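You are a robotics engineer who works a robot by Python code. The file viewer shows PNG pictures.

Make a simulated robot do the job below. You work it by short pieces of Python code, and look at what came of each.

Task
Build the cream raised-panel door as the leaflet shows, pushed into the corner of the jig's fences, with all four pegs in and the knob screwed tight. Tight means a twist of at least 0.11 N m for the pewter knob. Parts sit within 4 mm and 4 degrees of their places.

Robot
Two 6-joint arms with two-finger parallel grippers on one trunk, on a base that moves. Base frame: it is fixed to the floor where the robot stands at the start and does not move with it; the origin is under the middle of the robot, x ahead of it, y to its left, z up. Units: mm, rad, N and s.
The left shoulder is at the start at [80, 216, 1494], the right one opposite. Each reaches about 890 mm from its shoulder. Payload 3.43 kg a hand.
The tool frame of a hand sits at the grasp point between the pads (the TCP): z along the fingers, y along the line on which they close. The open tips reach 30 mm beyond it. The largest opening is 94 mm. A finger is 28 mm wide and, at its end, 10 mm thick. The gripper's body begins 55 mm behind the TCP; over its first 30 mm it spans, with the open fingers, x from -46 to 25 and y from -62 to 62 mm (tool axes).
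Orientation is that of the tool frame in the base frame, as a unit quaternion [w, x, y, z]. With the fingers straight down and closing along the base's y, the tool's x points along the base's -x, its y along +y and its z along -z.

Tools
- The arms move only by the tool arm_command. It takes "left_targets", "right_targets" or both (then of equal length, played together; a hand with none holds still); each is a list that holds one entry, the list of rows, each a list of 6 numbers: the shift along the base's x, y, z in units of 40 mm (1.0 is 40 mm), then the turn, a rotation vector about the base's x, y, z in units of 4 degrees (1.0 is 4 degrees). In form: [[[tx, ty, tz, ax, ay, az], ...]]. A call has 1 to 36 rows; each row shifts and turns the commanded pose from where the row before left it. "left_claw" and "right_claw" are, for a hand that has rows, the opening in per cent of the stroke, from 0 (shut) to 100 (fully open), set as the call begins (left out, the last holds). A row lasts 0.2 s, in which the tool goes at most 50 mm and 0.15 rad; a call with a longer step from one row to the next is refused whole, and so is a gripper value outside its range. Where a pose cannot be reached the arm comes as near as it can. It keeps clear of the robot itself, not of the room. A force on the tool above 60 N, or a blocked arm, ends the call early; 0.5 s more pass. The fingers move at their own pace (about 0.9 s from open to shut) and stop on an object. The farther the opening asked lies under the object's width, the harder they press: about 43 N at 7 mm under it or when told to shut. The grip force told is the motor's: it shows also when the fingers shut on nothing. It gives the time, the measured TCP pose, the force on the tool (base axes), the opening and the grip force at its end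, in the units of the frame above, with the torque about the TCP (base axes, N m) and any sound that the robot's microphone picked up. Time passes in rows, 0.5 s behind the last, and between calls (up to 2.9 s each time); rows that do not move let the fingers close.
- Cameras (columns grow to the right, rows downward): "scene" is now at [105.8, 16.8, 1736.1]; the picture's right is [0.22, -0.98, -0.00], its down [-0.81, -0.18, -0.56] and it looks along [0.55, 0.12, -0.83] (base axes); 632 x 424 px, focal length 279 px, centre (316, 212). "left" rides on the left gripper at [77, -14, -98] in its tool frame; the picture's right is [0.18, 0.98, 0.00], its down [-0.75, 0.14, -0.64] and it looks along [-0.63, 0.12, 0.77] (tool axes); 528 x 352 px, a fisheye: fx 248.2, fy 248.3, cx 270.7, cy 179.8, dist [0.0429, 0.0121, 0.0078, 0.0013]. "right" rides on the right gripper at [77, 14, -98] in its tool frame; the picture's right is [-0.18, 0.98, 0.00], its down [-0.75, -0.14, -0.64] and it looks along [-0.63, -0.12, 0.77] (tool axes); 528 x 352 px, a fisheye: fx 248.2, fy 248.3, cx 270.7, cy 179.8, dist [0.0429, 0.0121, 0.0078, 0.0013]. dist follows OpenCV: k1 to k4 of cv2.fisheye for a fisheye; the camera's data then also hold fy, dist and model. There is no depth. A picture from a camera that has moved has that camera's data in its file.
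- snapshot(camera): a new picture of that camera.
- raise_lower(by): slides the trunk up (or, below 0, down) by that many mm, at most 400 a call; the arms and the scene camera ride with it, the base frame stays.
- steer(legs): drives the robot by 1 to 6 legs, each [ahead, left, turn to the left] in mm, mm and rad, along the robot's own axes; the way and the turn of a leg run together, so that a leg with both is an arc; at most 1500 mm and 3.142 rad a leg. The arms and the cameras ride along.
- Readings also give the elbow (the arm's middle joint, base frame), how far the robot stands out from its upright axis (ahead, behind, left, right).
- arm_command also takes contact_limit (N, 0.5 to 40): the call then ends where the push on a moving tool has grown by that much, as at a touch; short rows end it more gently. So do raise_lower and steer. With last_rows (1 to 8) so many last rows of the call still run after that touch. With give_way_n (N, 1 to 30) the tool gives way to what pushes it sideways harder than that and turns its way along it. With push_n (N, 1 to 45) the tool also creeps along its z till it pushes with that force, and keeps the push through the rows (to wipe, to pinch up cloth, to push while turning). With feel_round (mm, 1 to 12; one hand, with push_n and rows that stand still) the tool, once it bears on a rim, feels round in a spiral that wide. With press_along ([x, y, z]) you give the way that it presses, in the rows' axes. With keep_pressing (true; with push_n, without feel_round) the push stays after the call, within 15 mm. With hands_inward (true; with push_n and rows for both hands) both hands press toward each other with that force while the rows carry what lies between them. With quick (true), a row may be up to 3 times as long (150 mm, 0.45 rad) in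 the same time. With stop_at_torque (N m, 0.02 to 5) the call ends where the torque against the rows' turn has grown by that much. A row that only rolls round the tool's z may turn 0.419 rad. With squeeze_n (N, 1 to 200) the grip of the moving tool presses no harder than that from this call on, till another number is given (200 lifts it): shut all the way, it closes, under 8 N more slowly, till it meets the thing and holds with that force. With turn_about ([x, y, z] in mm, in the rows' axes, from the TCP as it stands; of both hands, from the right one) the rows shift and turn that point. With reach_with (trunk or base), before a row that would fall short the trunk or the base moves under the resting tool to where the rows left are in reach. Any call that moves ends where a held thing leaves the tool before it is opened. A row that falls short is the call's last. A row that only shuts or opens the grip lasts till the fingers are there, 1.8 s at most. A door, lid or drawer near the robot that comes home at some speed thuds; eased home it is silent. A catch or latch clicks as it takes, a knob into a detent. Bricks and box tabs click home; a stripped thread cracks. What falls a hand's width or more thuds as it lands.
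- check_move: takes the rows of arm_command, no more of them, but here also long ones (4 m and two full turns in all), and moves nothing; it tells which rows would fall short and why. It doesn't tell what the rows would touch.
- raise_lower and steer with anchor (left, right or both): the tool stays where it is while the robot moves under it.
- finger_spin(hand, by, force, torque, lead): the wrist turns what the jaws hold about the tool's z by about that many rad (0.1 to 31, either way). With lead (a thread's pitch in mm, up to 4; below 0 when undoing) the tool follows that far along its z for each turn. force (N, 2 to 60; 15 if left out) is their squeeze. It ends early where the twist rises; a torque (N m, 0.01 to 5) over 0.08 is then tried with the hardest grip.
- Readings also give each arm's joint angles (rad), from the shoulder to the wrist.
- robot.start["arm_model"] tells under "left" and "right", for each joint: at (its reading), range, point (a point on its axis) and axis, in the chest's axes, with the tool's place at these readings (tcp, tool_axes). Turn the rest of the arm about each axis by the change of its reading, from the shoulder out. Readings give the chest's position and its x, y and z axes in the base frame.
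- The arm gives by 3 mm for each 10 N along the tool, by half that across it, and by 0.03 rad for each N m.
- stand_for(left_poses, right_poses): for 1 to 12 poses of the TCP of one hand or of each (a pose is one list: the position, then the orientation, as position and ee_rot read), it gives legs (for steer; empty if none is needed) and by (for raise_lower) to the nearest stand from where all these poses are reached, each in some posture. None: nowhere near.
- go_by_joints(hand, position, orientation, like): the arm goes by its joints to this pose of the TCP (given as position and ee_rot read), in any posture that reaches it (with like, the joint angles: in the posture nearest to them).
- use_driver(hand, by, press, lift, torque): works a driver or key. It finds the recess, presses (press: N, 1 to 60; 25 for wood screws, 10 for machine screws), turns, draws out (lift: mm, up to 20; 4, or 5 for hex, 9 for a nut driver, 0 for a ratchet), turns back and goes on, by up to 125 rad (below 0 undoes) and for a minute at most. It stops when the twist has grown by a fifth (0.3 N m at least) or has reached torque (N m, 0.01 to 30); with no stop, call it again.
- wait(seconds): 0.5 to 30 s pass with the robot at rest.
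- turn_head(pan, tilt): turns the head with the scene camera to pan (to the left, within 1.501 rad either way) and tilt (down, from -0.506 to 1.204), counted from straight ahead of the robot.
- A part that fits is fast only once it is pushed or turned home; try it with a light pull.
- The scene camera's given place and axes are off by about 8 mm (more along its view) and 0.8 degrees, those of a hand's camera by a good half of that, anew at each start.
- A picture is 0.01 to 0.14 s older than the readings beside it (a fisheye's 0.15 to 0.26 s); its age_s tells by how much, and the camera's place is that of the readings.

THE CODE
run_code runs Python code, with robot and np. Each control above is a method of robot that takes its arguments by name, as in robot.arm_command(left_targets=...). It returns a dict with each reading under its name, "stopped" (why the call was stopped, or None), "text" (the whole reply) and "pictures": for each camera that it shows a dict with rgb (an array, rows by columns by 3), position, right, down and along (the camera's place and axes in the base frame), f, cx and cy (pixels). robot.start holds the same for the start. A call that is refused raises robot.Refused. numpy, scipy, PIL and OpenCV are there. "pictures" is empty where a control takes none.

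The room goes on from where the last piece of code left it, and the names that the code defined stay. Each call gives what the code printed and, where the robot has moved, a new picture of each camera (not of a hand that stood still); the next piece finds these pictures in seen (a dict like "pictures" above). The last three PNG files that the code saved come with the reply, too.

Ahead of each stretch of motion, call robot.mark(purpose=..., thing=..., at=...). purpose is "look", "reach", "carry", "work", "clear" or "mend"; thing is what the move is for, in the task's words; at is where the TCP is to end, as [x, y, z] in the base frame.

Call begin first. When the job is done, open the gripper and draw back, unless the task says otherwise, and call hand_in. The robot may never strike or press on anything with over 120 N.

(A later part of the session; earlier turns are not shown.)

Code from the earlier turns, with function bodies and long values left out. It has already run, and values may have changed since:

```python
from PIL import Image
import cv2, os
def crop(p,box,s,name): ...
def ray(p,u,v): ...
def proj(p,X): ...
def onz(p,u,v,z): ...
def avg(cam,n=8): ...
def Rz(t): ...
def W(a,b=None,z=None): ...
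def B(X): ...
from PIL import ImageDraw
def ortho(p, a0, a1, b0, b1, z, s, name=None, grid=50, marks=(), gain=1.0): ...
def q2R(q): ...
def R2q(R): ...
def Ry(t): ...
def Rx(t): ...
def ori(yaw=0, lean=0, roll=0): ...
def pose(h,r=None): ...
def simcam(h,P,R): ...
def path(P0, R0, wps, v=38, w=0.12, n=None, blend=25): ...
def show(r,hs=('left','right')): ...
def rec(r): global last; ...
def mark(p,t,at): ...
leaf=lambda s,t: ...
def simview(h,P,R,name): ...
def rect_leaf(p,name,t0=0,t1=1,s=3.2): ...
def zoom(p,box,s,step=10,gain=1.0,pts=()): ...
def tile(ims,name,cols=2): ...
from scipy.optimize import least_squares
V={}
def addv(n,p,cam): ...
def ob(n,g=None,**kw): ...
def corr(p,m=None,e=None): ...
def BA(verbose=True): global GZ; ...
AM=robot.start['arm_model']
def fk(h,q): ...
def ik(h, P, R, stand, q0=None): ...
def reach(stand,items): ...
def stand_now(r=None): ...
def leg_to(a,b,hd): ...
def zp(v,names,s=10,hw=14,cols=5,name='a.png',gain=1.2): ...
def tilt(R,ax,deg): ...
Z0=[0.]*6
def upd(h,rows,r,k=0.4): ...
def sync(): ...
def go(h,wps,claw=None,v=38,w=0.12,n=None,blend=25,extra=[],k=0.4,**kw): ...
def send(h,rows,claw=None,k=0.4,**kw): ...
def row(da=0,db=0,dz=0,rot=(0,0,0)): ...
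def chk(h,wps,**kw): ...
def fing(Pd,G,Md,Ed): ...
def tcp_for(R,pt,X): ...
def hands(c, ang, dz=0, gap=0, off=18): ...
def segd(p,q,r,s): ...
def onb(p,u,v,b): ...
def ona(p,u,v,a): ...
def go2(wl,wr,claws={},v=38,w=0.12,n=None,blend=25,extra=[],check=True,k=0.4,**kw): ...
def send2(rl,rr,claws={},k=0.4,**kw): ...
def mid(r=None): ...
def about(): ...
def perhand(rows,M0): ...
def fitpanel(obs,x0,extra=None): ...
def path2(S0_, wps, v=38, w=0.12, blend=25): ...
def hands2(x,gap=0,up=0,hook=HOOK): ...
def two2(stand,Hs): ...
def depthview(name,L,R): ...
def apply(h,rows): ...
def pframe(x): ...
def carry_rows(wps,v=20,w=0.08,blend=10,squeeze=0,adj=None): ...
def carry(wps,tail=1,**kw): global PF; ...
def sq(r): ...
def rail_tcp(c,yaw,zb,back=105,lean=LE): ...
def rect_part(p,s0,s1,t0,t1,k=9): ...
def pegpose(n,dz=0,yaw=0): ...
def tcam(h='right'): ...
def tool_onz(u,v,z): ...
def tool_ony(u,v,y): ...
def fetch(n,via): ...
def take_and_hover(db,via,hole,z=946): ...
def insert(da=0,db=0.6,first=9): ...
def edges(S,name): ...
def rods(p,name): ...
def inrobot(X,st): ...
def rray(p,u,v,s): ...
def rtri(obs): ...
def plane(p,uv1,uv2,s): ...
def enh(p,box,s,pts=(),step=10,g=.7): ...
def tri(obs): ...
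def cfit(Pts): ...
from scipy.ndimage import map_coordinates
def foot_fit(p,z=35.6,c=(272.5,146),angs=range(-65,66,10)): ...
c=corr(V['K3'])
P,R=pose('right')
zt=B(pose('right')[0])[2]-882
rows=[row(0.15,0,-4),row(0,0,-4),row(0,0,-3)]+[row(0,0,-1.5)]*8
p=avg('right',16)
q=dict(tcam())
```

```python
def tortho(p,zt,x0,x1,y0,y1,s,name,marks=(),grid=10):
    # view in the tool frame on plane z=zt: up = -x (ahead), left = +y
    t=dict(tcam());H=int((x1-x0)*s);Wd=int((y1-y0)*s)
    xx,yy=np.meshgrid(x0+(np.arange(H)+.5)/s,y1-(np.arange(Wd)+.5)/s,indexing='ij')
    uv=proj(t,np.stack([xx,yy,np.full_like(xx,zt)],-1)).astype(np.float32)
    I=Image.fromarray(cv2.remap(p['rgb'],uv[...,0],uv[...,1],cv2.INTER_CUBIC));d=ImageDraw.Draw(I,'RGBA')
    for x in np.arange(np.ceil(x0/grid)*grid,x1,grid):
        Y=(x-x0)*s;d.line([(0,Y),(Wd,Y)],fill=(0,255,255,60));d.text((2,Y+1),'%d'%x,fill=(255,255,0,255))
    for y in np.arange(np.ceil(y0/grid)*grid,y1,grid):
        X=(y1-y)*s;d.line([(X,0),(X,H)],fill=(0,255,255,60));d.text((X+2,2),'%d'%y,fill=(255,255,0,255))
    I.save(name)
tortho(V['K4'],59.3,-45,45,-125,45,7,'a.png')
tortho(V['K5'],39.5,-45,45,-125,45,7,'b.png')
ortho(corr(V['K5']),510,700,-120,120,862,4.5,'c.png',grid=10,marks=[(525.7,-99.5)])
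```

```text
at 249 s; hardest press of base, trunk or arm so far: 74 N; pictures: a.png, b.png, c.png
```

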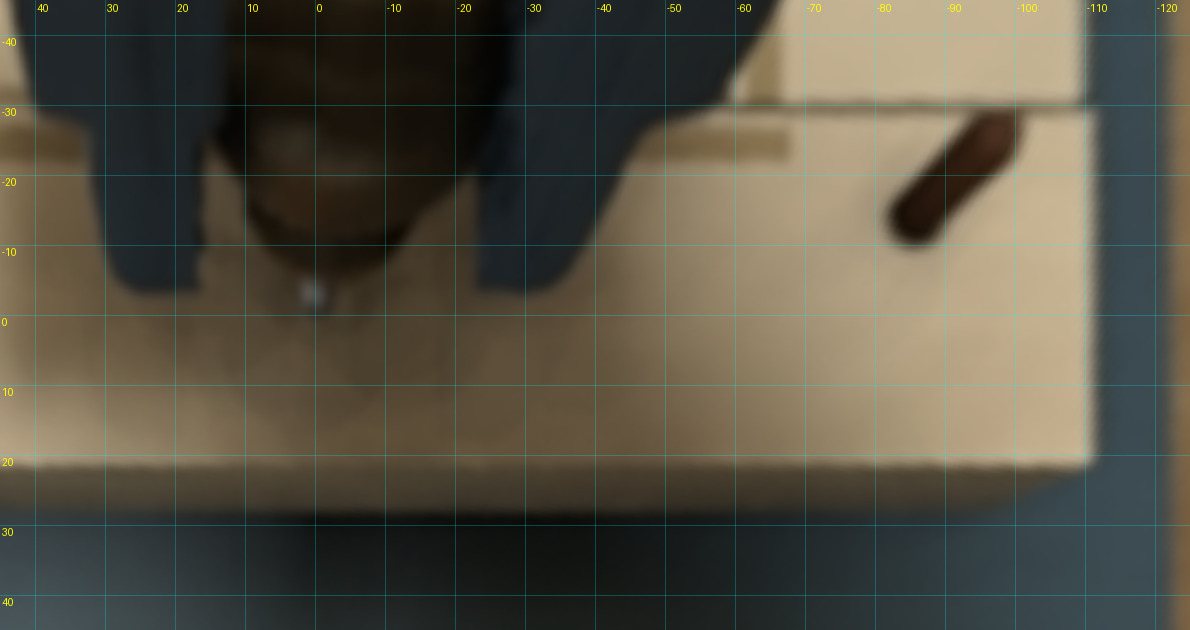

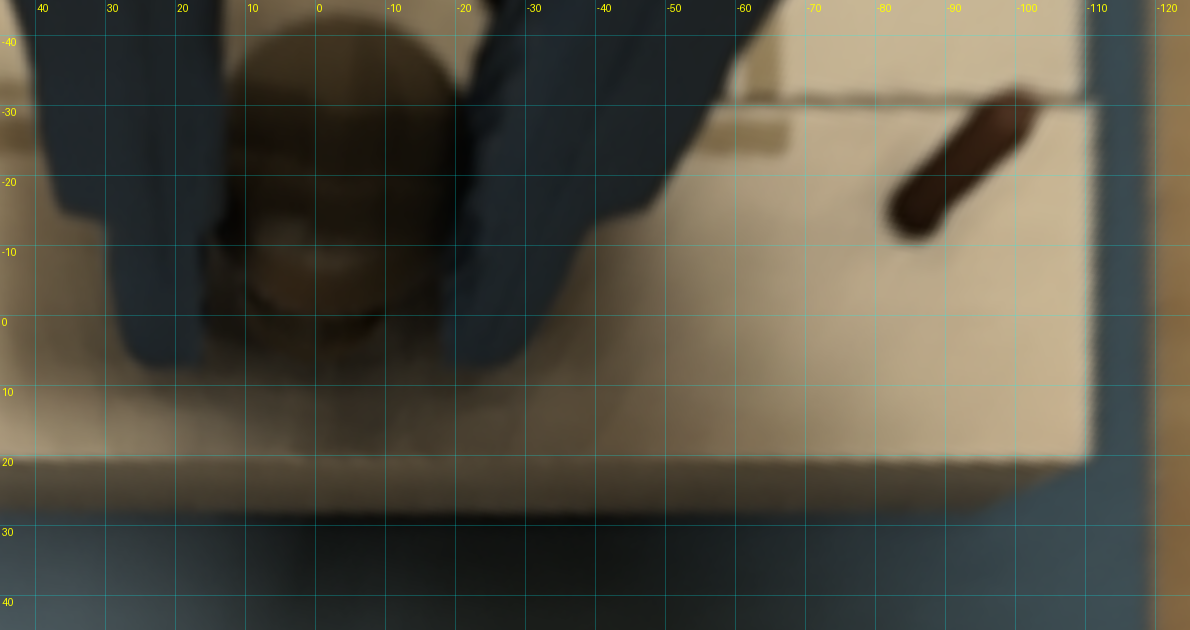

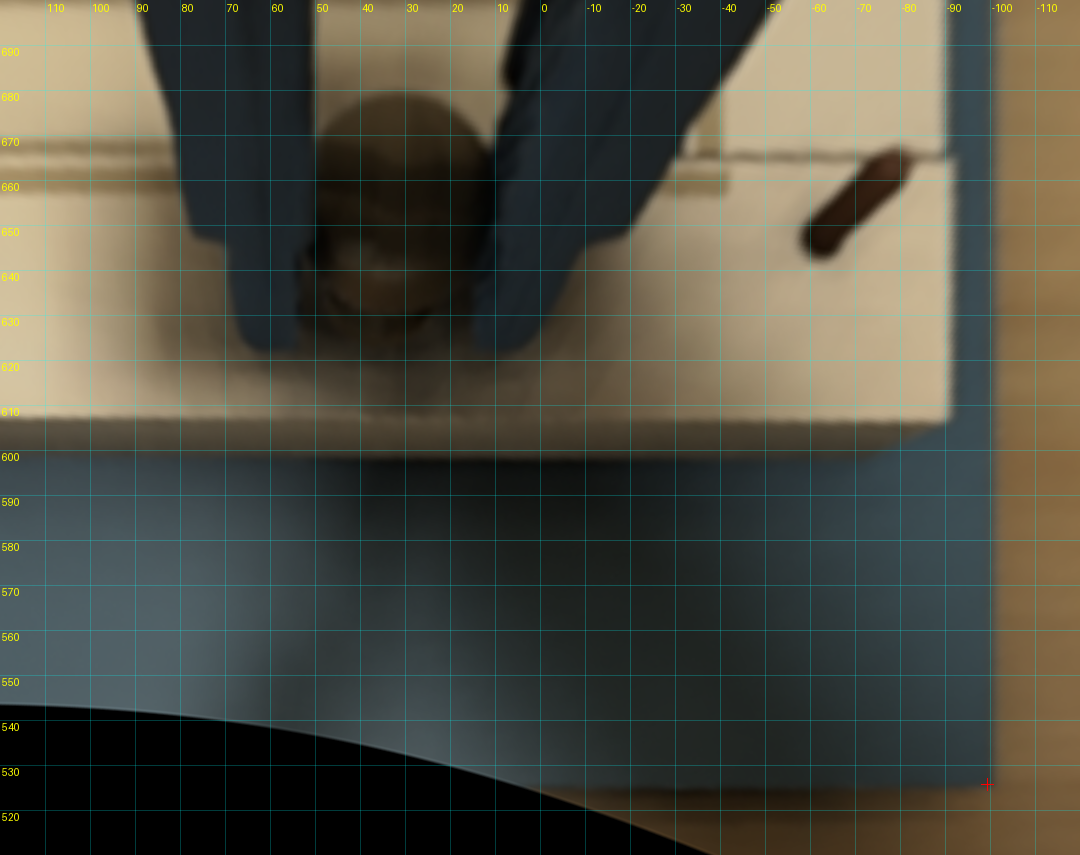

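```python
print(np.round(AM['right']['range'],2).tolist())
P0,R0=pose('right')
rows=[row(rot=(0,0,-d)) for d in [4,8]+[8.4]*10+[6,3]]
off=[float(x) for x in W(1.7,0,0)]
c=robot.check_move(right_targets=[rows]);print(c['text'])
if 'every row' in c['text']:
    mark('work','knob',P0)
    r=send('right',rows+[Z0]*2,push_n=4,turn_about=off,stop_at_torque=0.12,k=1);sync()
    p=avg('right',16);addv('K6',p,'right')
    ortho(corr(p),560,700,-100,120,882,5,'a.png',grid=10,marks=[(600,-70),(635,-45)])
```

```text
[[-1.87, 1.87], [-1.15, 2.16], [0.0, 0.0], [0.03, 2.57], [-2.86, 2.86], [-2.01, 2.01], [-3.0, 3.0]]
every row is in reach
t 252.6 stopped: None
right abz [621.67  38.84 920.7 ] yaw -105.0 z-axis [-0.001, 0.002, -1.0] F [ 0.78 -0.16  3.8 ] T [0.02, 0.02, 0.01] w 30.2 gf 33.5 q [0.206, -0.394, 0.0, 2.122, 0.002, -1.728, 2.463] elb [ 364.95 -150.29 1111.7 ]
   meas-cmd [ 2.    2.23 -0.8 ] est [621.67  38.84 920.7 ] meanF [ 0.31 -0.52  3.71]
   >> hardest press of base, trunk or arm so far: 74 N
   >> stops so far: 1
at 253 s; hardest press of base, trunk or arm so far: 74 N; pictures: scene, right, a.png
```

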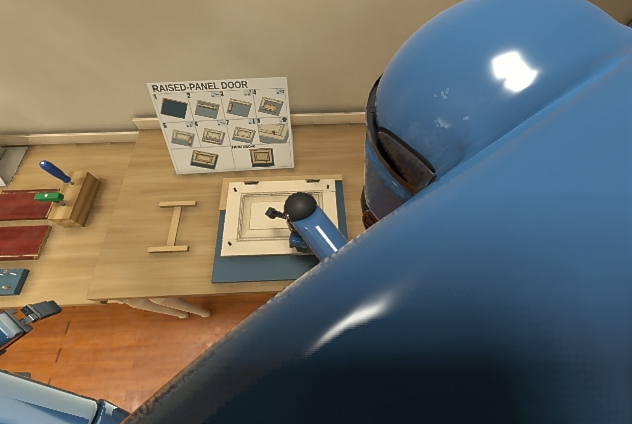

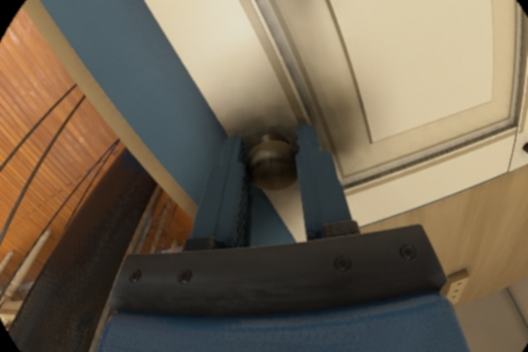

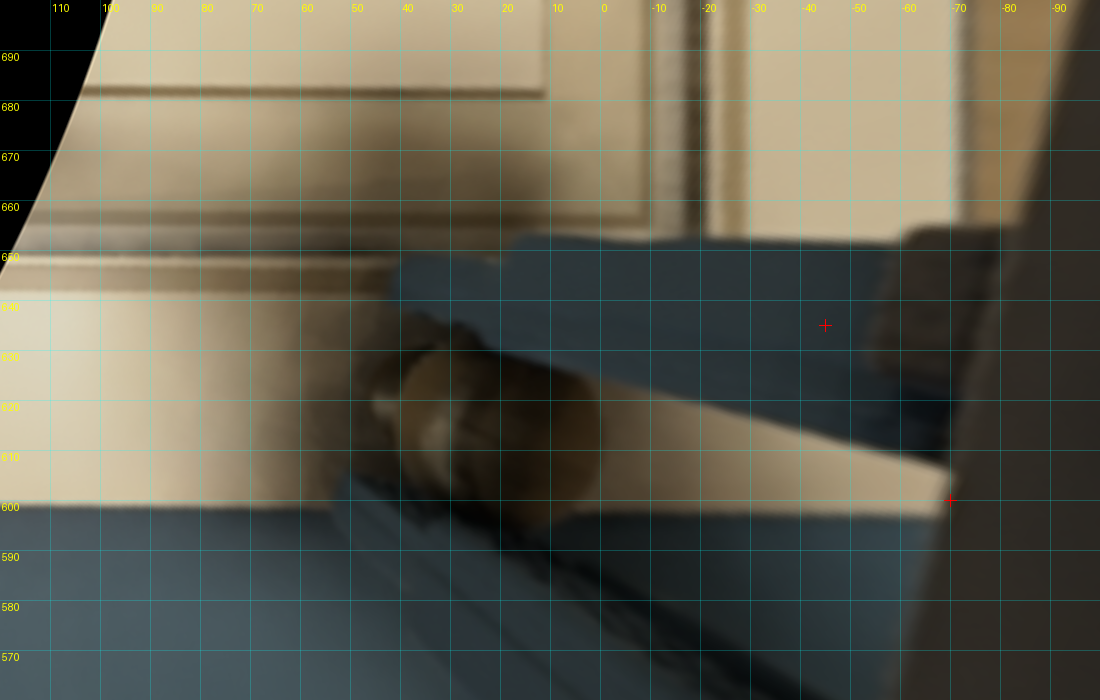

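```python
r=rec(robot.finger_spin(hand='right',by=9.5,force=15,torque=0.16,lead=1.0));sync();show(r,('right',))
print('\n'.join(l for l in r['text'].split('\n') if not l.startswith(('left_','trunk','robot x','stands','chest','head'))))
p=avg('right',16);addv('K7',p,'right')
q=dict(tcam());q['rgb']=p['rgb']
enh(q,(215,90,335,210),8,pts=[np.array([0,0,35.6]),np.array([10,0,35.6]),np.array([0,0,14.])]).save('a.png')
```

```text
t 290.6 stopped: None
right abz [620.84  39.73 920.8 ] yaw -109.8 z-axis [-0.001, 0.002, -1.0] F [-0.39  0.08 -0.5 ] T [0.0, 0.01, -0.01] w 47.8 gf 0.1 q [0.209, -0.396, 0.0, 2.121, 0.003, -1.724, 2.541] elb [ 362.67 -147.05 1112.3 ]
t: 290.6
right_position: [599.3, 166.9, 920.8]
right_ee_rot: [-0.001, 0.754, 0.657, 0.0]
right_force: [-0.4, 0.0, -0.5]
right_mean force: [0.23, 0.0, 0.23]
right_ft_torque: [0.0, 0.01, -0.01]
right_grip_width: 47.8
right_finger_force: 0.1
right_joint angles: [0.209, -0.396, 0.0, 2.121, 0.003, -1.724, 2.541]
right_elbow: [385.2, -69.1, 1112.3]
hardest press of base, trunk or arm so far: 74 N
stops so far: 1
fingers rolled: 9.495
strokes: 4
at 291 s; hardest press of base, trunk or arm so far: 74 N; pictures: scene, right, a.png
```

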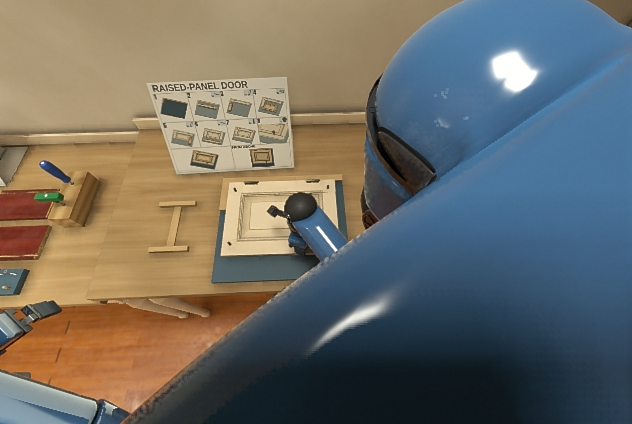

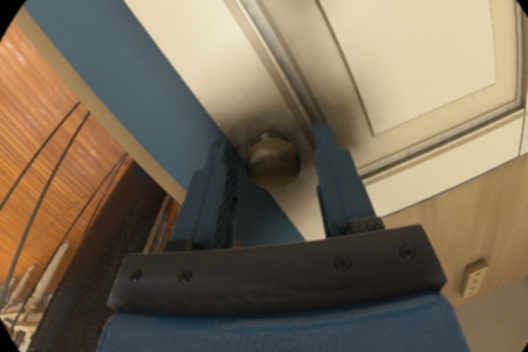

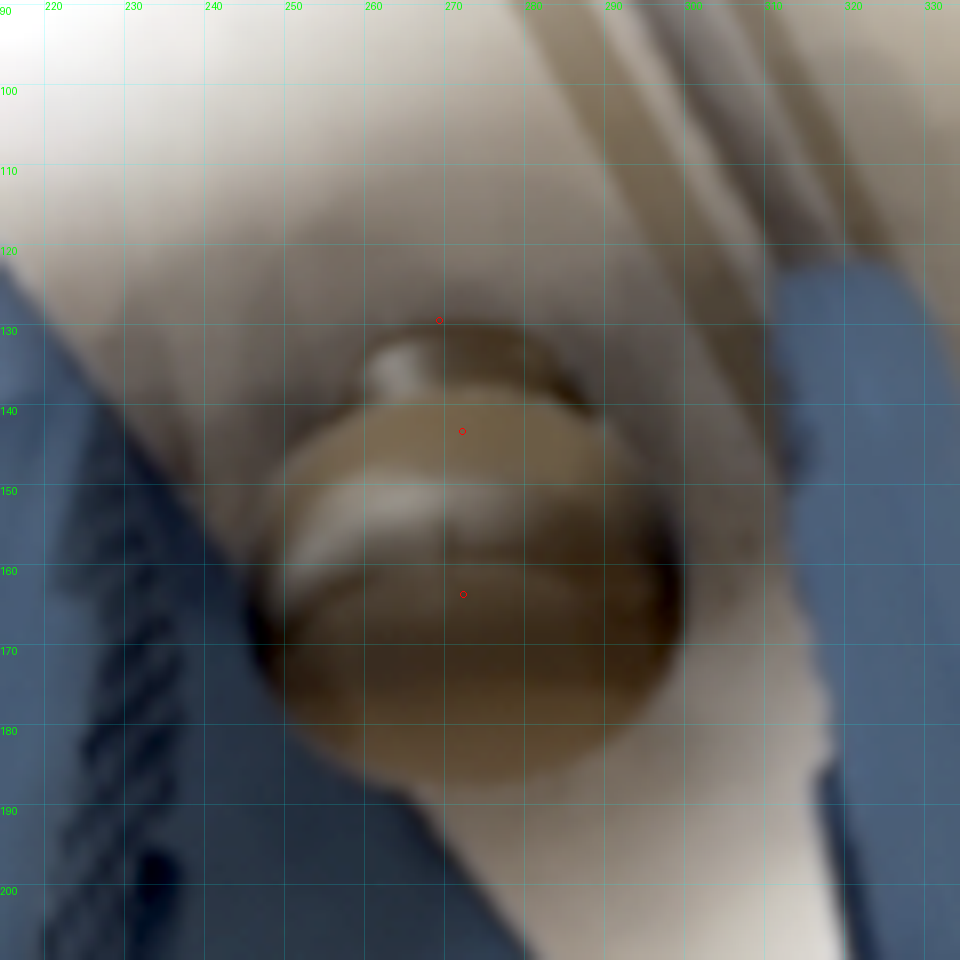

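```python
def spin(**kw):
    r=rec(robot.finger_spin(hand='right',**kw));sync();show(r,('right',))
    print('\n'.join(l for l in r['text'].split('\n') if not l.startswith(('left_','right_','trunk','robot x','stands','chest','head'))));return r
r=spin(by=12.6,force=15,torque=0.16,lead=1.0)
p=avg('right',16);addv('K8',p,'right')
q=dict(tcam());q['rgb']=p['rgb']
enh(q,(215,90,335,210),8,pts=[np.array([0,0,35.6]),np.array([10,0,35.6]),np.array([0,0,14.])]).save('a.png')
```

```text
t 350.7 stopped: None
right abz [620.09  38.15 919.9 ] yaw 68.0 z-axis [-0.005, -0.003, -1.0] F [-0.35  0.28  0.  ] T [0.01, -0.01, -0.02] w 47.8 gf 0.0 q [0.208, -0.393, 0.0, 2.115, 0.002, -1.73, -0.559] elb [ 362.2  -146.85 1113.1 ]
t: 350.7
hardest press of base, trunk or arm so far: 74 N
stops so far: 1
fingers rolled: 12.601
strokes: 6
at 351 s; hardest press of base, trunk or arm so far: 74 N; pictures: scene, right, a.png
```

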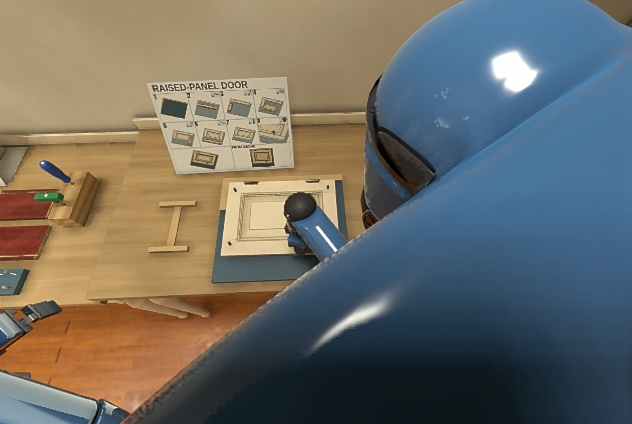

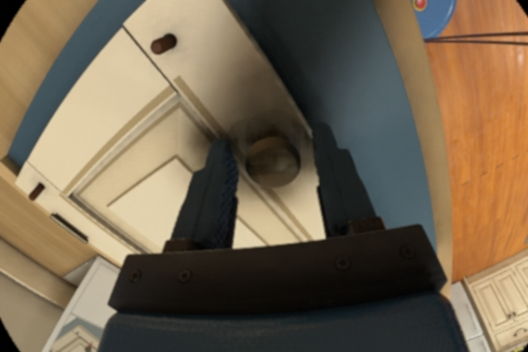

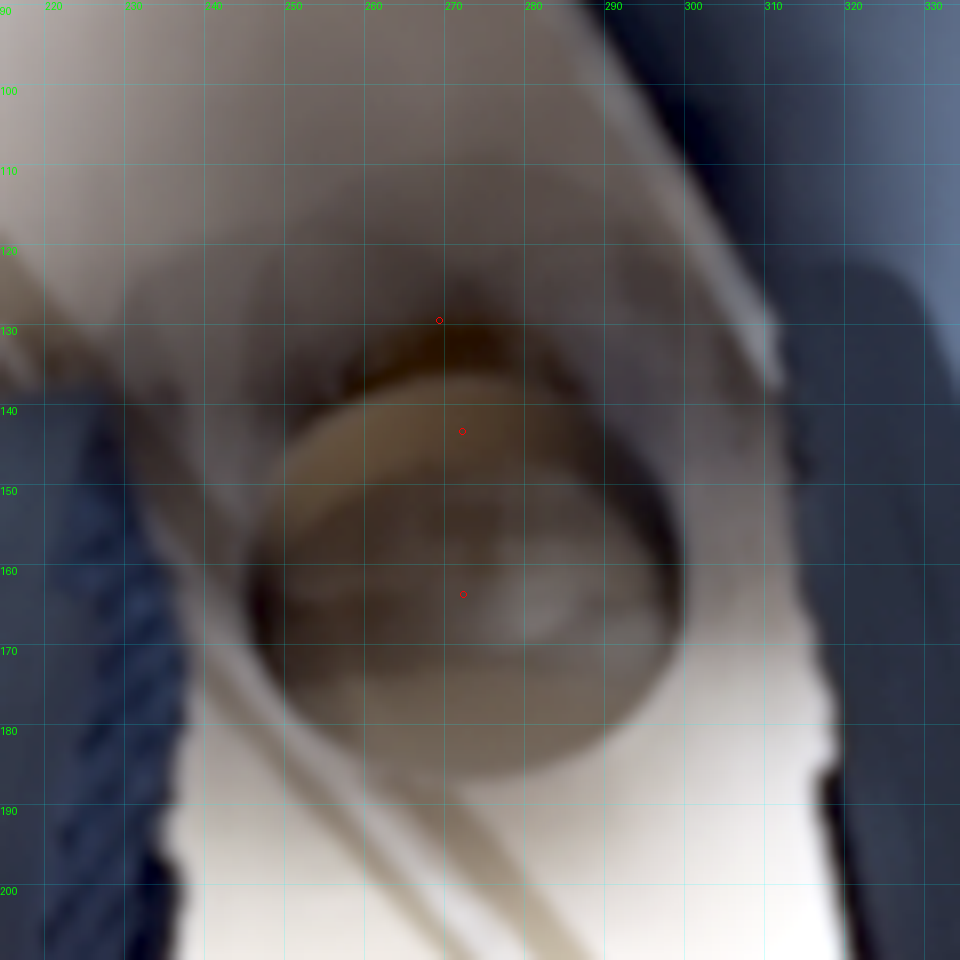

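```python
print(r['text'][-400:]); print([k for k in r.keys()])
def head_pts(p,c0,ax=(27.6,25.1),angs=range(0,360,6),w=3.5):
    g=p['rgb'].astype(float);out=[]
    for an in angs:
        d=np.array([ax[0]*np.sin(np.radians(an)),-ax[1]*np.cos(np.radians(an))]);L=np.linalg.norm(d);d/=L
        t=np.arange(L-w,L+w,.1)
        s=np.stack([map_coordinates(g[...,k],[c0[1]+d[1]*t,c0[0]+d[0]*t],order=3) for k in range(3)],1)
        gr=np.linalg.norm(np.gradient(s,axis=0),axis=1)*10;k=np.argmax(gr)
        if 3<k<len(t)-4 and gr[k]>2.5: out.append((*(np.array(c0)+d*t[k]),gr[k],an))
    return np.array(out)
def sil_res(pts,C,r_,c_):
    t=tcam();res=[]
    for u,v in pts[:,:2]:
        o,d=ray(t,u,v);S_=np.array([1/r_,1/r_,1/c_]);o2=(o-C)*S_;d2=d*S_;d2/=np.linalg.norm(d2)
        res.append((np.linalg.norm(o2-d2*(o2@d2))-1)*15)
    return np.array(res)
HP={}
for n,c0 in (('K1',(273.7,168.1)),('K4',(273,164.8)),('K7',(272.8,162.8)),('K8',(272.7,161.5))):
    pts=head_pts(V[n],c0)
    if n=='K4': pts=pts[(np.abs(pts[:,3]-180)<45)|(pts[:,3]<40)|(pts[:,3]>315)]
    HP[n]=pts
    for c_ in (9,10,11):
        f=least_squares(lambda x:sil_res(pts,x,16,c_),[0,0,15.],loss='soft_l1',f_scale=.15)
        print(n,c_,len(pts),f.x,'rms',np.sqrt(np.mean(f.fun**2)).round(2),'cam z',B(V[n]['position'])[2].round(1),'head z',(B(V[n]['position'])[2]-98-f.x[2]).round(1))
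```

```text
7, -69.0, 1113.1]
trunk travel left (down, up): [-793.0, 47.0]
robot x, y, heading: [228.0, 46.4, 1.043]
stands out: [551.0, 355.0, 332.0, 369.0]
chest position: [228.4, 46.4, 1461.6]
chest axes: [[0.5048, 0.8632, -0.0001], [-0.8632, 0.5048, -0.0001], [0.0, 0.0001, 1.0]]
head pan, tilt: [-0.867, 1.1]
hardest press of base, trunk or arm so far: 74 N
stops so far: 1
fingers rolled: 12.601
strokes: 6
['stopped', 'text', 't', 'left_position', 'left_ee_rot', 'left_force', 'left_mean force', 'left_ft_torque', 'left_grip_width', 'left_finger_force', 'left_joint angles', 'left_elbow', 'right_position', 'right_ee_rot', 'right_force', 'right_mean force', 'right_ft_torque', 'right_grip_width', 'right_finger_force', 'right_joint angles', 'right_elbow', 'trunk travel left (down, up)', 'robot x, y, heading', 'stands out', 'chest position', 'chest axes', 'head pan, tilt', 'hardest press of base, trunk or arm so far', 'stops so far', 'fingers rolled', 'strokes', 'pictures']
K1 9 57 [-1.36  0.26 10.91] rms 0.37 cam z 982.7 head z 873.8
K1 10 57 [-2.2   0.16 12.15] rms 0.34 cam z 982.7 head z 872.5
K1 11 57 [-3.07  0.08 13.44] rms 0.34 cam z 982.7 head z 871.3
K4 9 24 [-0.02  0.81 11.48] rms 0.46 cam z 1037.0 head z 927.5
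K4 10 24 [-1.19  0.56 13.21] rms 0.45 cam z 1037.0 head z 925.8
K4 11 24 [-2.49  0.26 15.11] rms 0.44 cam z 1037.0 head z 923.9
K7 9 54 [-0.37 -0.09 14.29] rms 0.5 cam z 1017.4 head z 905.1
K7 10 54 [-1.13 -0.2  15.44] rms 0.46 cam z 1017.4 head z 904.0
K7 11 54 [-1.86 -0.32 16.5 ] rms 0.44 cam z 1017.4 head z 902.9
K8 9 58 [ 0.16  0.07 14.56] rms 0.4 cam z 1017.3 head z 904.7
K8 10 58 [-0.6  -0.05 15.72] rms 0.36 cam z 1017.3 head z 903.6
K8 11 58 [-1.38 -0.17 16.92] rms 0.35 cam z 1017.3 head z 902.4
at 351 s; hardest press of base, trunk or arm so far: 74 N; pictures: none, as the robot has not moved
```

```python
r=spin(by=9.5,force=15,torque=0.16,lead=1.0)
p=avg('right',16);addv('K9',p,'right')
q=dict(tcam());q['rgb']=p['rgb']
enh(q,(215,90,335,210),8,pts=[np.array([0,0,35.6]),np.array([10,0,35.6]),np.array([0,0,14.])]).save('a.png')
```

```text
t 377.2 stopped: the twist at the wrist rose to the torque asked for
right abz [619.53  38.37 918.2 ] yaw 61.3 z-axis [-0.009, -0.013, -1.0] F [-1.49 -0.3  -0.2 ] T [-0.01, 0.0, -0.01] w 47.4 gf 0.1 q [0.201, -0.389, 0.0, 2.11, -0.003, -1.737, -0.435] elb [ 365.72 -148.61 1111.1 ]
t: 377.2
hardest press of base, trunk or arm so far: 74 N
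stops so far: 1
fingers rolled: 3.211
strokes: 4
stopped: the twist at the wrist rose to the torque asked for
at 377 s; hardest press of base, trunk or arm so far: 74 N; pictures: scene, right, a.png
```

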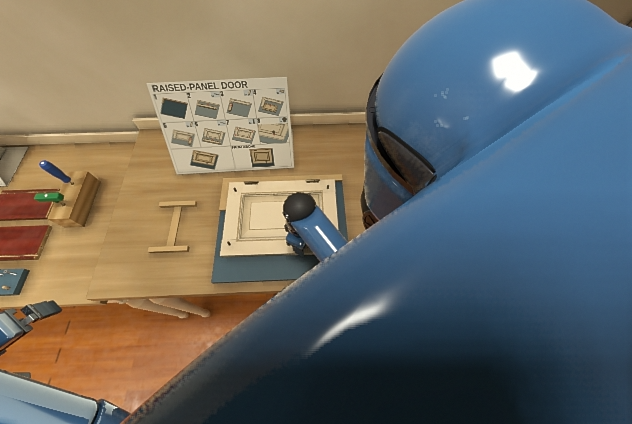

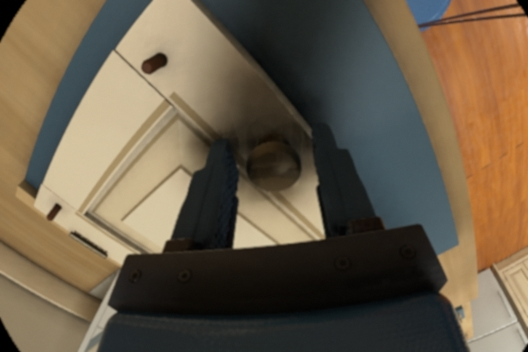

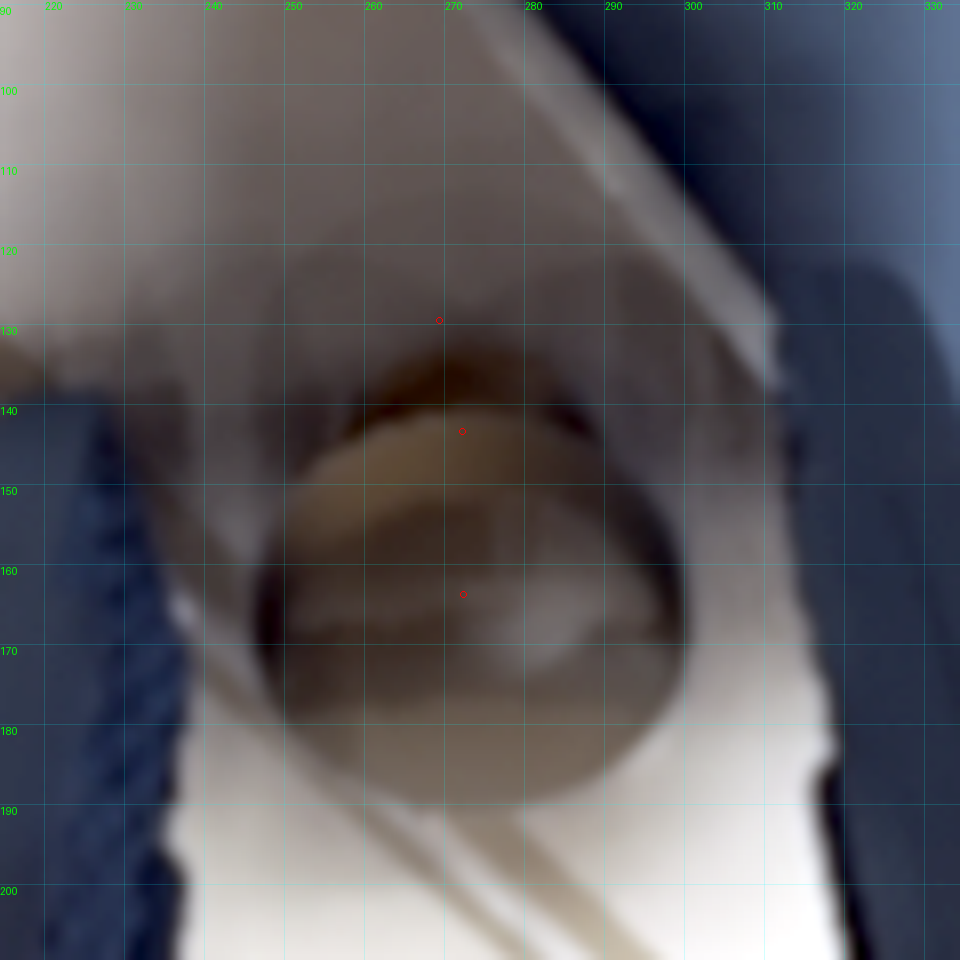

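```python
ps=avg('scene',12);addv('S22',ps,'scene')
M=[(860,290),(600,290),(600,-70),(860,-70)]
ortho(corr(ps),560,900,-110,330,882,2.6,'a.png',grid=50,marks=M)
ortho(corr(V['K9']),570,900,-120,80,882,3.5,'b.png',grid=10,marks=M)
ortho(corr(V['K8']),570,900,-120,80,882,3.5,'c.png',grid=10,marks=M)
```

```text
at 377 s; hardest press of base, trunk or arm so far: 74 N; pictures: a.png, b.png, c.png
```

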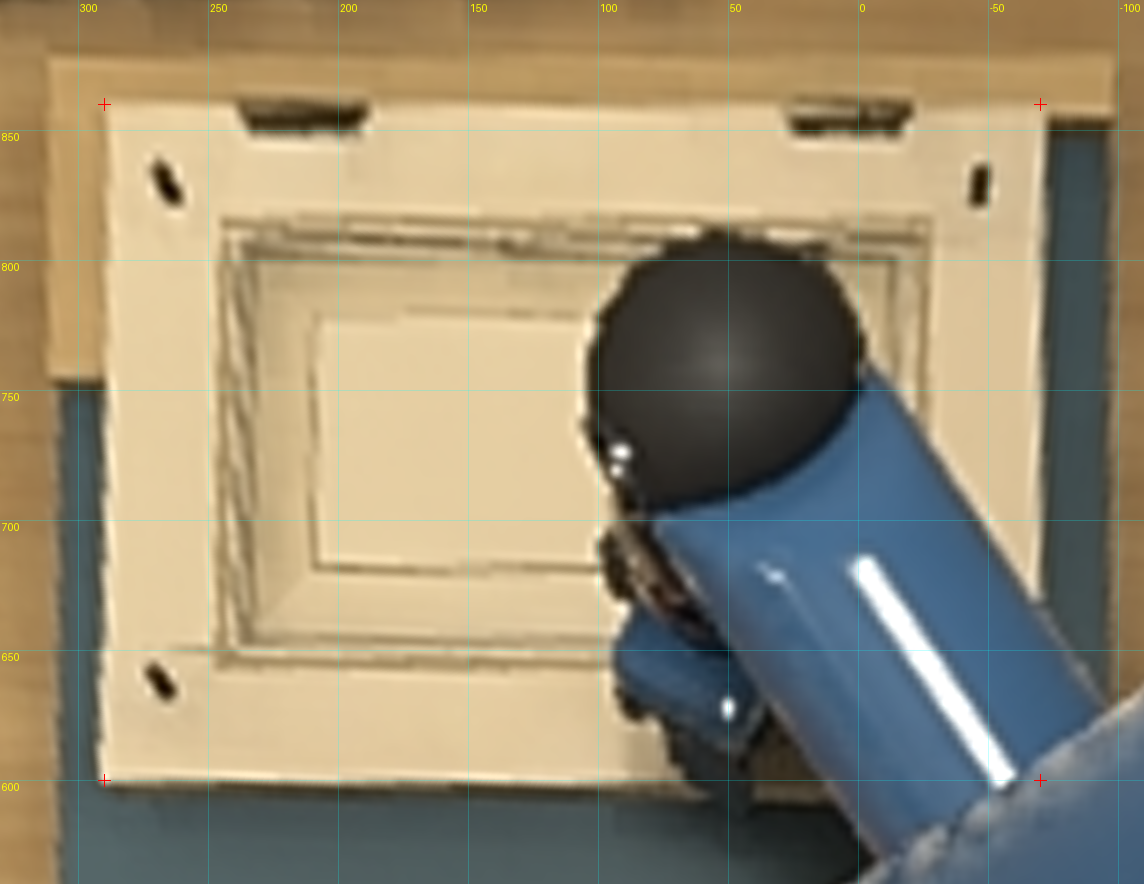

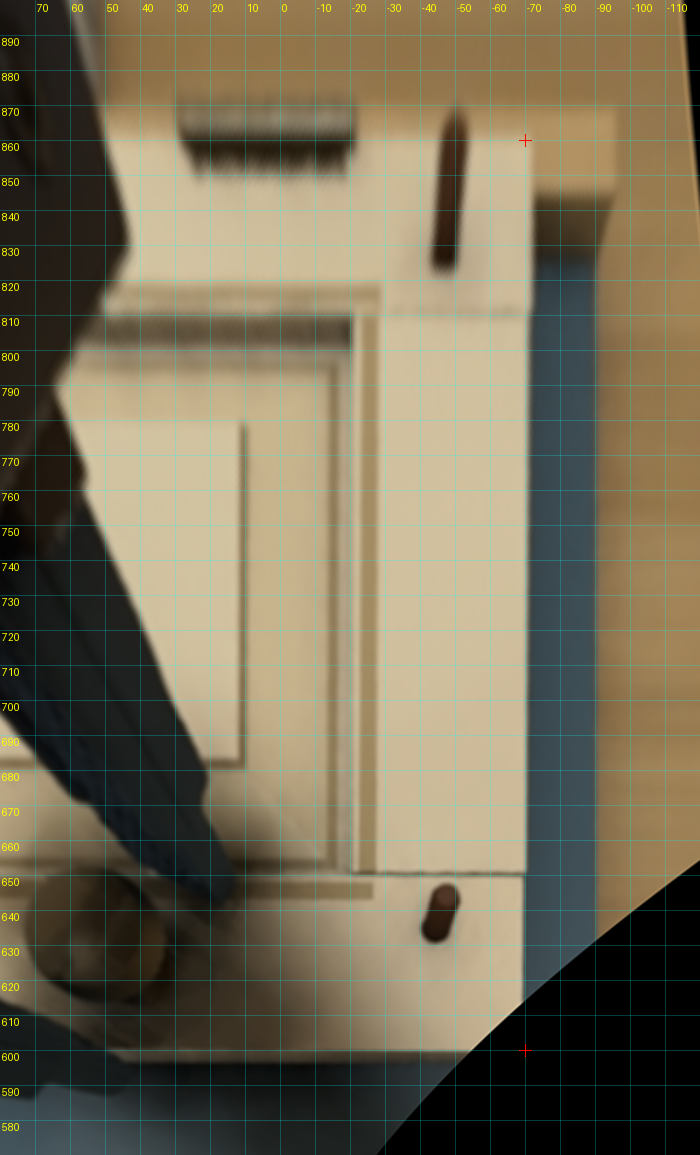

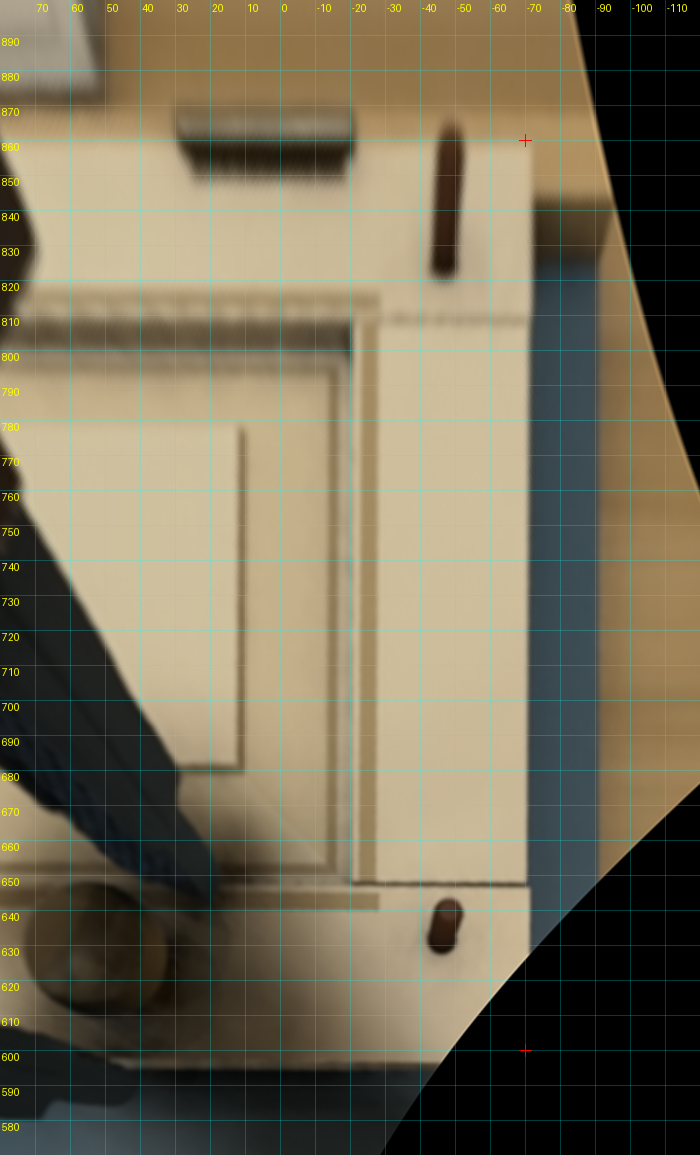

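```python
P,R=pose('right');b0=B(P)
wps=[(W(b0[0],b0[1],972),ori(61)),(W(660,-190,1005),ori(61))]
c=chk('right',wps,v=36,blend=15)
if 'every row' in c['text']:
    mark('clear','knob',wps[-1][0])
    r=go('right',wps,claw=70,v=36,blend=15,extra=[Z0]*2)
    ps=avg('scene',16);addv('S23',ps,'scene')
    p=avg('right',16);addv('F0',p,'right')
    ortho(corr(ps),560,900,-110,330,882,2.6,'a.png',grid=50,marks=M)
    ortho(corr(p),560,900,-110,330,882,2.6,'b.png',grid=50,marks=M)
```

```text
11 rows: right hand would fall short: row 4, 5, 6, 7, 8, 9, 10, 11 (row 4: the arm would meet the robot's body; short by 5.0 mm and 0.0 rad; no clear posture reaches the last pose from here; it does with the base 0.0 mm ahead and 200.0 to the left; with reach_with the robot looks for a place from which the rows are in reach)
at 377 s; hardest press of base, trunk or arm so far: 74 N; pictures: scene
```

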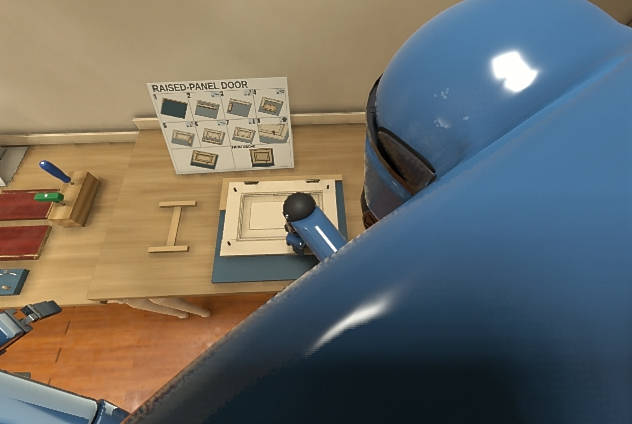

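```python
wps=[(W(b0[0],b0[1],972),ori(61)),(W(690,-20,990),ori(70)),(W(750,-190,1010),ori(85))]
c=chk('right',wps,v=36,blend=15)
if 'every row' in c['text']:
    mark('clear','knob',wps[-1][0])
    r=go('right',wps,claw=70,v=36,blend=15,extra=[Z0]*2)
    ps=avg('scene',16);addv('S23',ps,'scene')
    p=avg('right',16);addv('F0',p,'right')
    ortho(corr(ps),560,900,-110,330,882,2.6,'a.png',grid=50,marks=M)
    ortho(corr(p),560,900,-110,330,882,2.6,'b.png',grid=50,marks=M)
```

```text
12 rows: right hand would fall short: row 9, 10, 12 (row 9: joint 5 at its end (1 is at the shoulder); short by 32.0 mm and 0.052 rad; no clear posture reaches the last pose from here; it does with the base 0.0 mm ahead and 100.0 to the left; it does with the tool turned by [0.035, -0.262, 0.0] rad about the base axes; with reach_with the robot looks for a place from which the rows are in reach)
at 377 s; hardest press of base, trunk or arm so far: 74 N; pictures: scene
```

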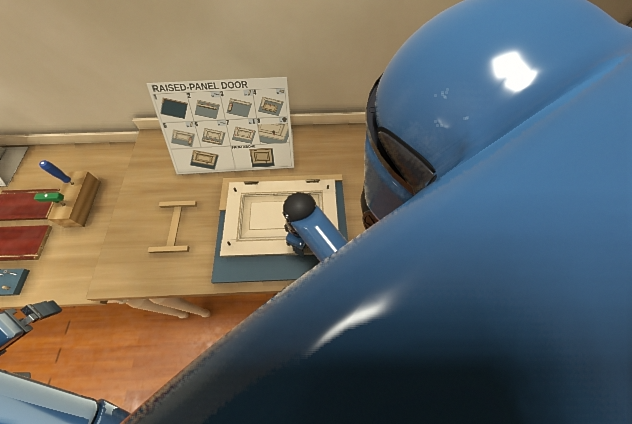

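```python
wps=[(W(b0[0],b0[1],968),ori(61)),(W(690,-20,975),ori(70)),(W(760,-190,980),ori(85))]
c=chk('right',wps,v=36,blend=12)
if 'every row' in c['text']:
    mark('clear','knob',wps[-1][0])
    r=go('right',wps,claw=70,v=36,blend=12,extra=[Z0]*2)
    ps=avg('scene',16);addv('S23',ps,'scene')
    p=avg('right',16);addv('F0',p,'right')
    ortho(corr(ps),560,900,-110,330,882,2.6,'a.png',grid=50,marks=M)
    ortho(corr(p),560,900,-110,330,882,2.6,'b.png',grid=50,marks=M)
```

```text
12 rows: every row is in reach
t 380.1 stopped: None
right abz [ 760.57 -189.    979.5 ] yaw 84.9 z-axis [0.003, 0.002, -1.0] F [ 1.5  -0.62 -0.7 ] T [0.01, 0.03, -0.01] w 66.2 gf 0.0 q [1.152, -0.044, 0.0, 2.009, 0.003, -1.963, -1.798] elb [ 468.12  -94.77 1095.4 ]
   meas-cmd [ 0.57  1.   -0.5 ] est [ 760.23 -189.6   979.8 ] meanF [ 0.09 -0.52 -0.31]
   >> hardest press of base, trunk or arm so far: 74 N
   >> stops so far: 1
at 380 s; hardest press of base, trunk or arm so far: 74 N; pictures: scene, right, a.png, b.png
```

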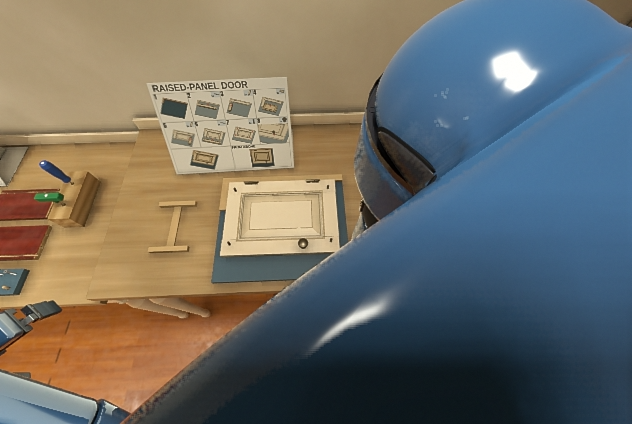

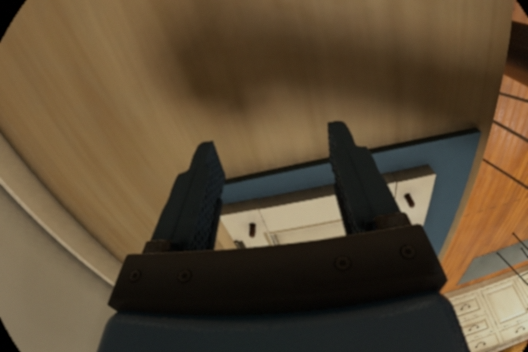

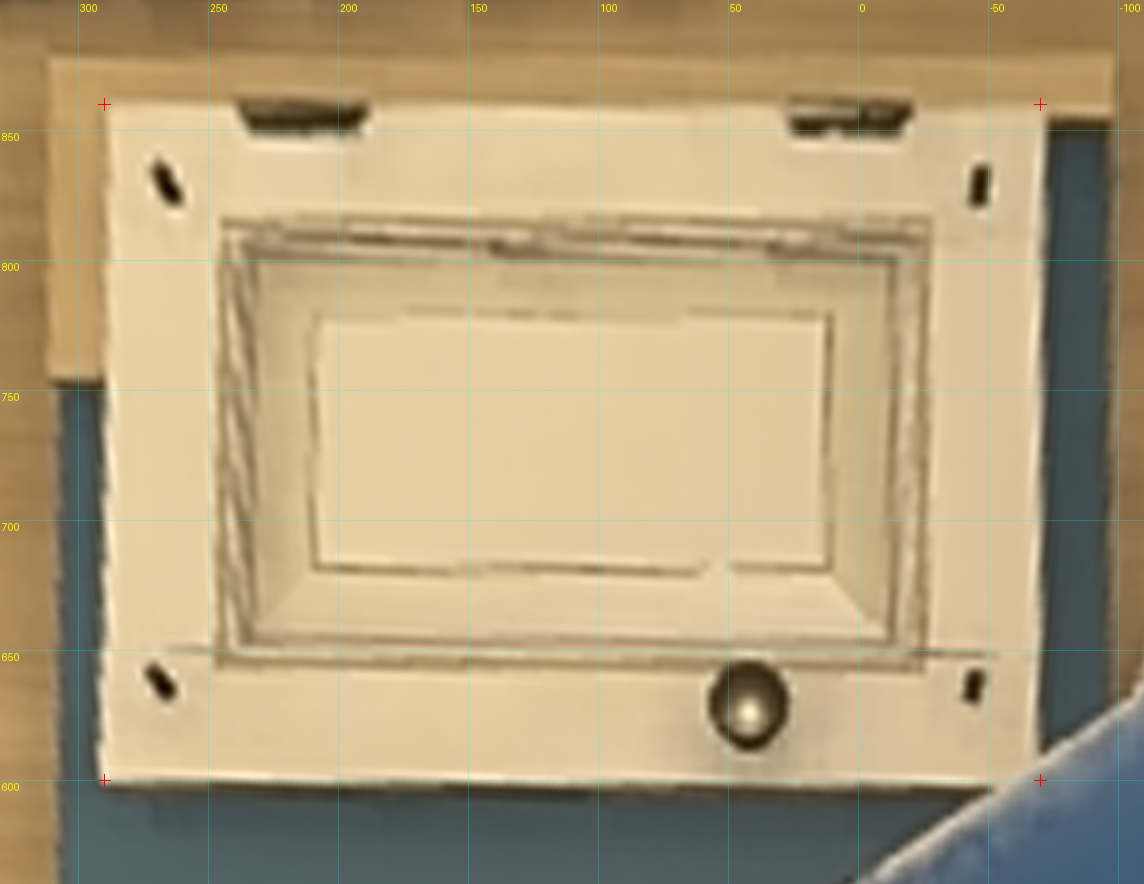

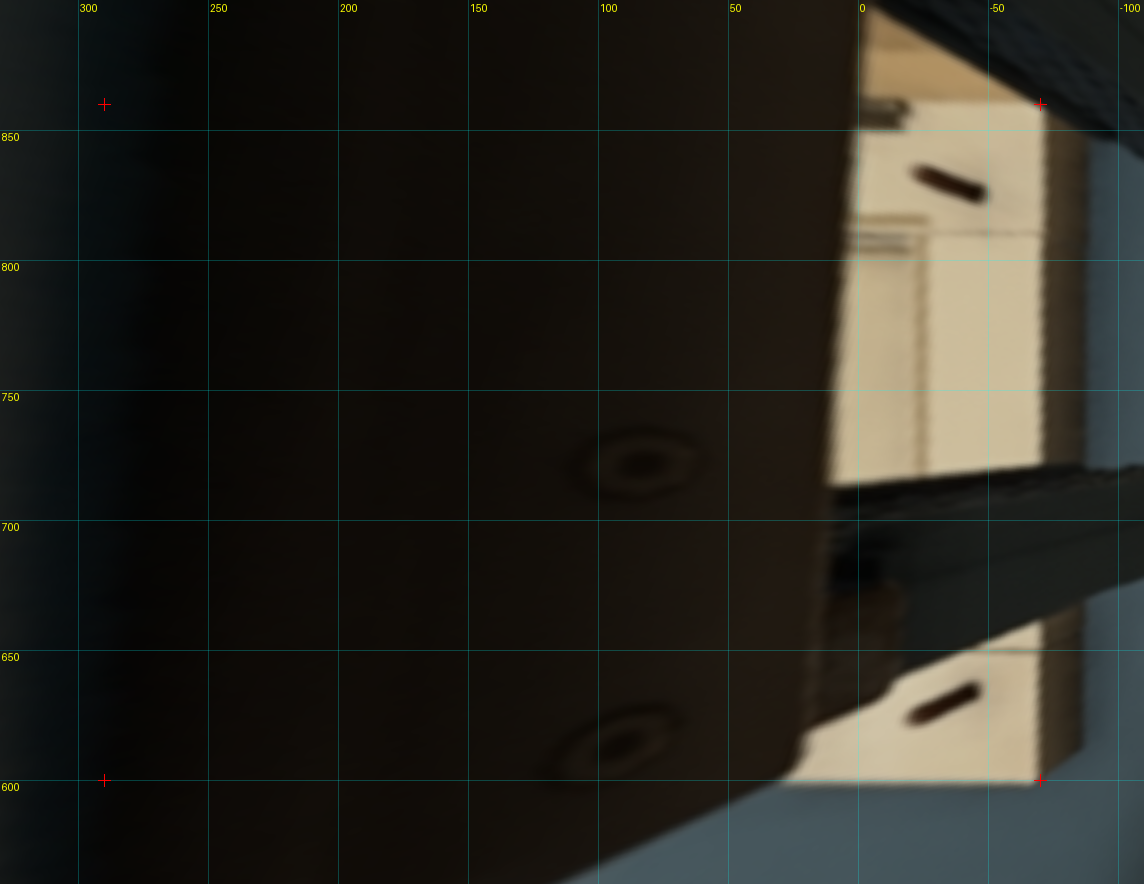

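```python
def edge_pos(p,z,axis,c0,span,w=7):
    # mean profile across an edge; axis 'a' = edge at constant a
    t=np.arange(c0-w,c0+w,.1);s=np.linspace(*span,60);T,S_=np.meshgrid(t,s)
    X=W(np.stack([T,S_,np.full_like(T,z)],-1) if axis=='a' else np.stack([S_,T,np.full_like(T,z)],-1))
    uv=proj(p,X);g=np.stack([map_coordinates(p['rgb'][...,k].astype(float),[uv[...,1],uv[...,0]],order=3).mean(0) for k in range(3)],1)
    gr=np.linalg.norm(np.gradient(g,axis=0),axis=1);return round(float(t[np.argmax(gr)]),1)
for n in ('S21','S23'):
    c=corr(V[n])
    print(n,'far edge L/R',edge_pos(c,882,'a',860,(245,285)),edge_pos(c,882,'a',860,(-65,-30)),
      '| near L/R',edge_pos(c,882,'a',600,(220,285),4),edge_pos(c,882,'a',600,(-45,10),4),
      '| left far/rail/near',edge_pos(c,882,'b',290,(815,855)),edge_pos(c,882,'b',290,(660,700)),edge_pos(c,882,'b',290,(605,645)),
      '| right far/rail/near',edge_pos(c,882,'b',-70,(815,845)),edge_pos(c,882,'b',-70,(660,700)),edge_pos(c,882,'b',-70,(625,645)),
      '| jig left/right',edge_pos(c,862,'b',314,(600,740)),edge_pos(c,862,'b',-99.5,(680,830)))
# best leaflet views
best=[]
for n,p in V.items():
    c=corr(p);X=W(990,115,935)
    try:u,v=proj(c,X)
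    except Exception: continue
    H,Wd=p['rgb'].shape[:2];d=np.linalg.norm(X-c['position'])
    if 10<u<Wd-10 and 10<v<(H-10 if p['cam']=='scene' else 235) and (X-c['position'])@c['along']>0: best.append((round(d),n,int(u),int(v)))
print(sorted(best)[:10])
ims=[]
for d,n,u,v in sorted(best)[:6]:
    h=int(248*75/d);im=Image.fromarray(V[n]['rgb']).crop((u-h,v-h,u+h,v+h)).resize((400,400),Image.BICUBIC);ImageDraw.Draw(im).text((5,5),n,fill=(255,0,0));ims.append(im)
T=Image.new('RGB',(1200,800))
for i,im in enumerate(ims):T.paste(im,(400*(i%3),400*(i//3)))
T.save('a.png')
import os;print([f for f in os.listdir('.') if f.endswith('.png')][:60])
```

```text
S21 far edge L/R 859.8 860.4 | near L/R 599.9 598.6 | left far/rail/near 288.2 289.7 289.8 | right far/rail/near -71.6 -69.7 -71.1 | jig left/right 314.5 -105.5
S23 far edge L/R 860.0 858.4 | near L/R 599.5 598.0 | left far/rail/near 288.3 289.7 291.6 | right far/rail/near -71.5 -70.2 -69.1 | jig left/right 314.5 -100.0
[(382, 'L1', 159, 176), (893, 'S21', 272, 102), (957, 'S15', 275, 126), (957, 'S16', 275, 126), (957, 'S7', 275, 126), (958, 'S10', 275, 126), (958, 'S11', 275, 126), (958, 'S12', 275, 126), (958, 'S13', 275, 126), (958, 'S14', 275, 126)]
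['a.png', 'c.png', 'b.png']
at 380 s; hardest press of base, trunk or arm so far: 74 N; pictures: a.png
```

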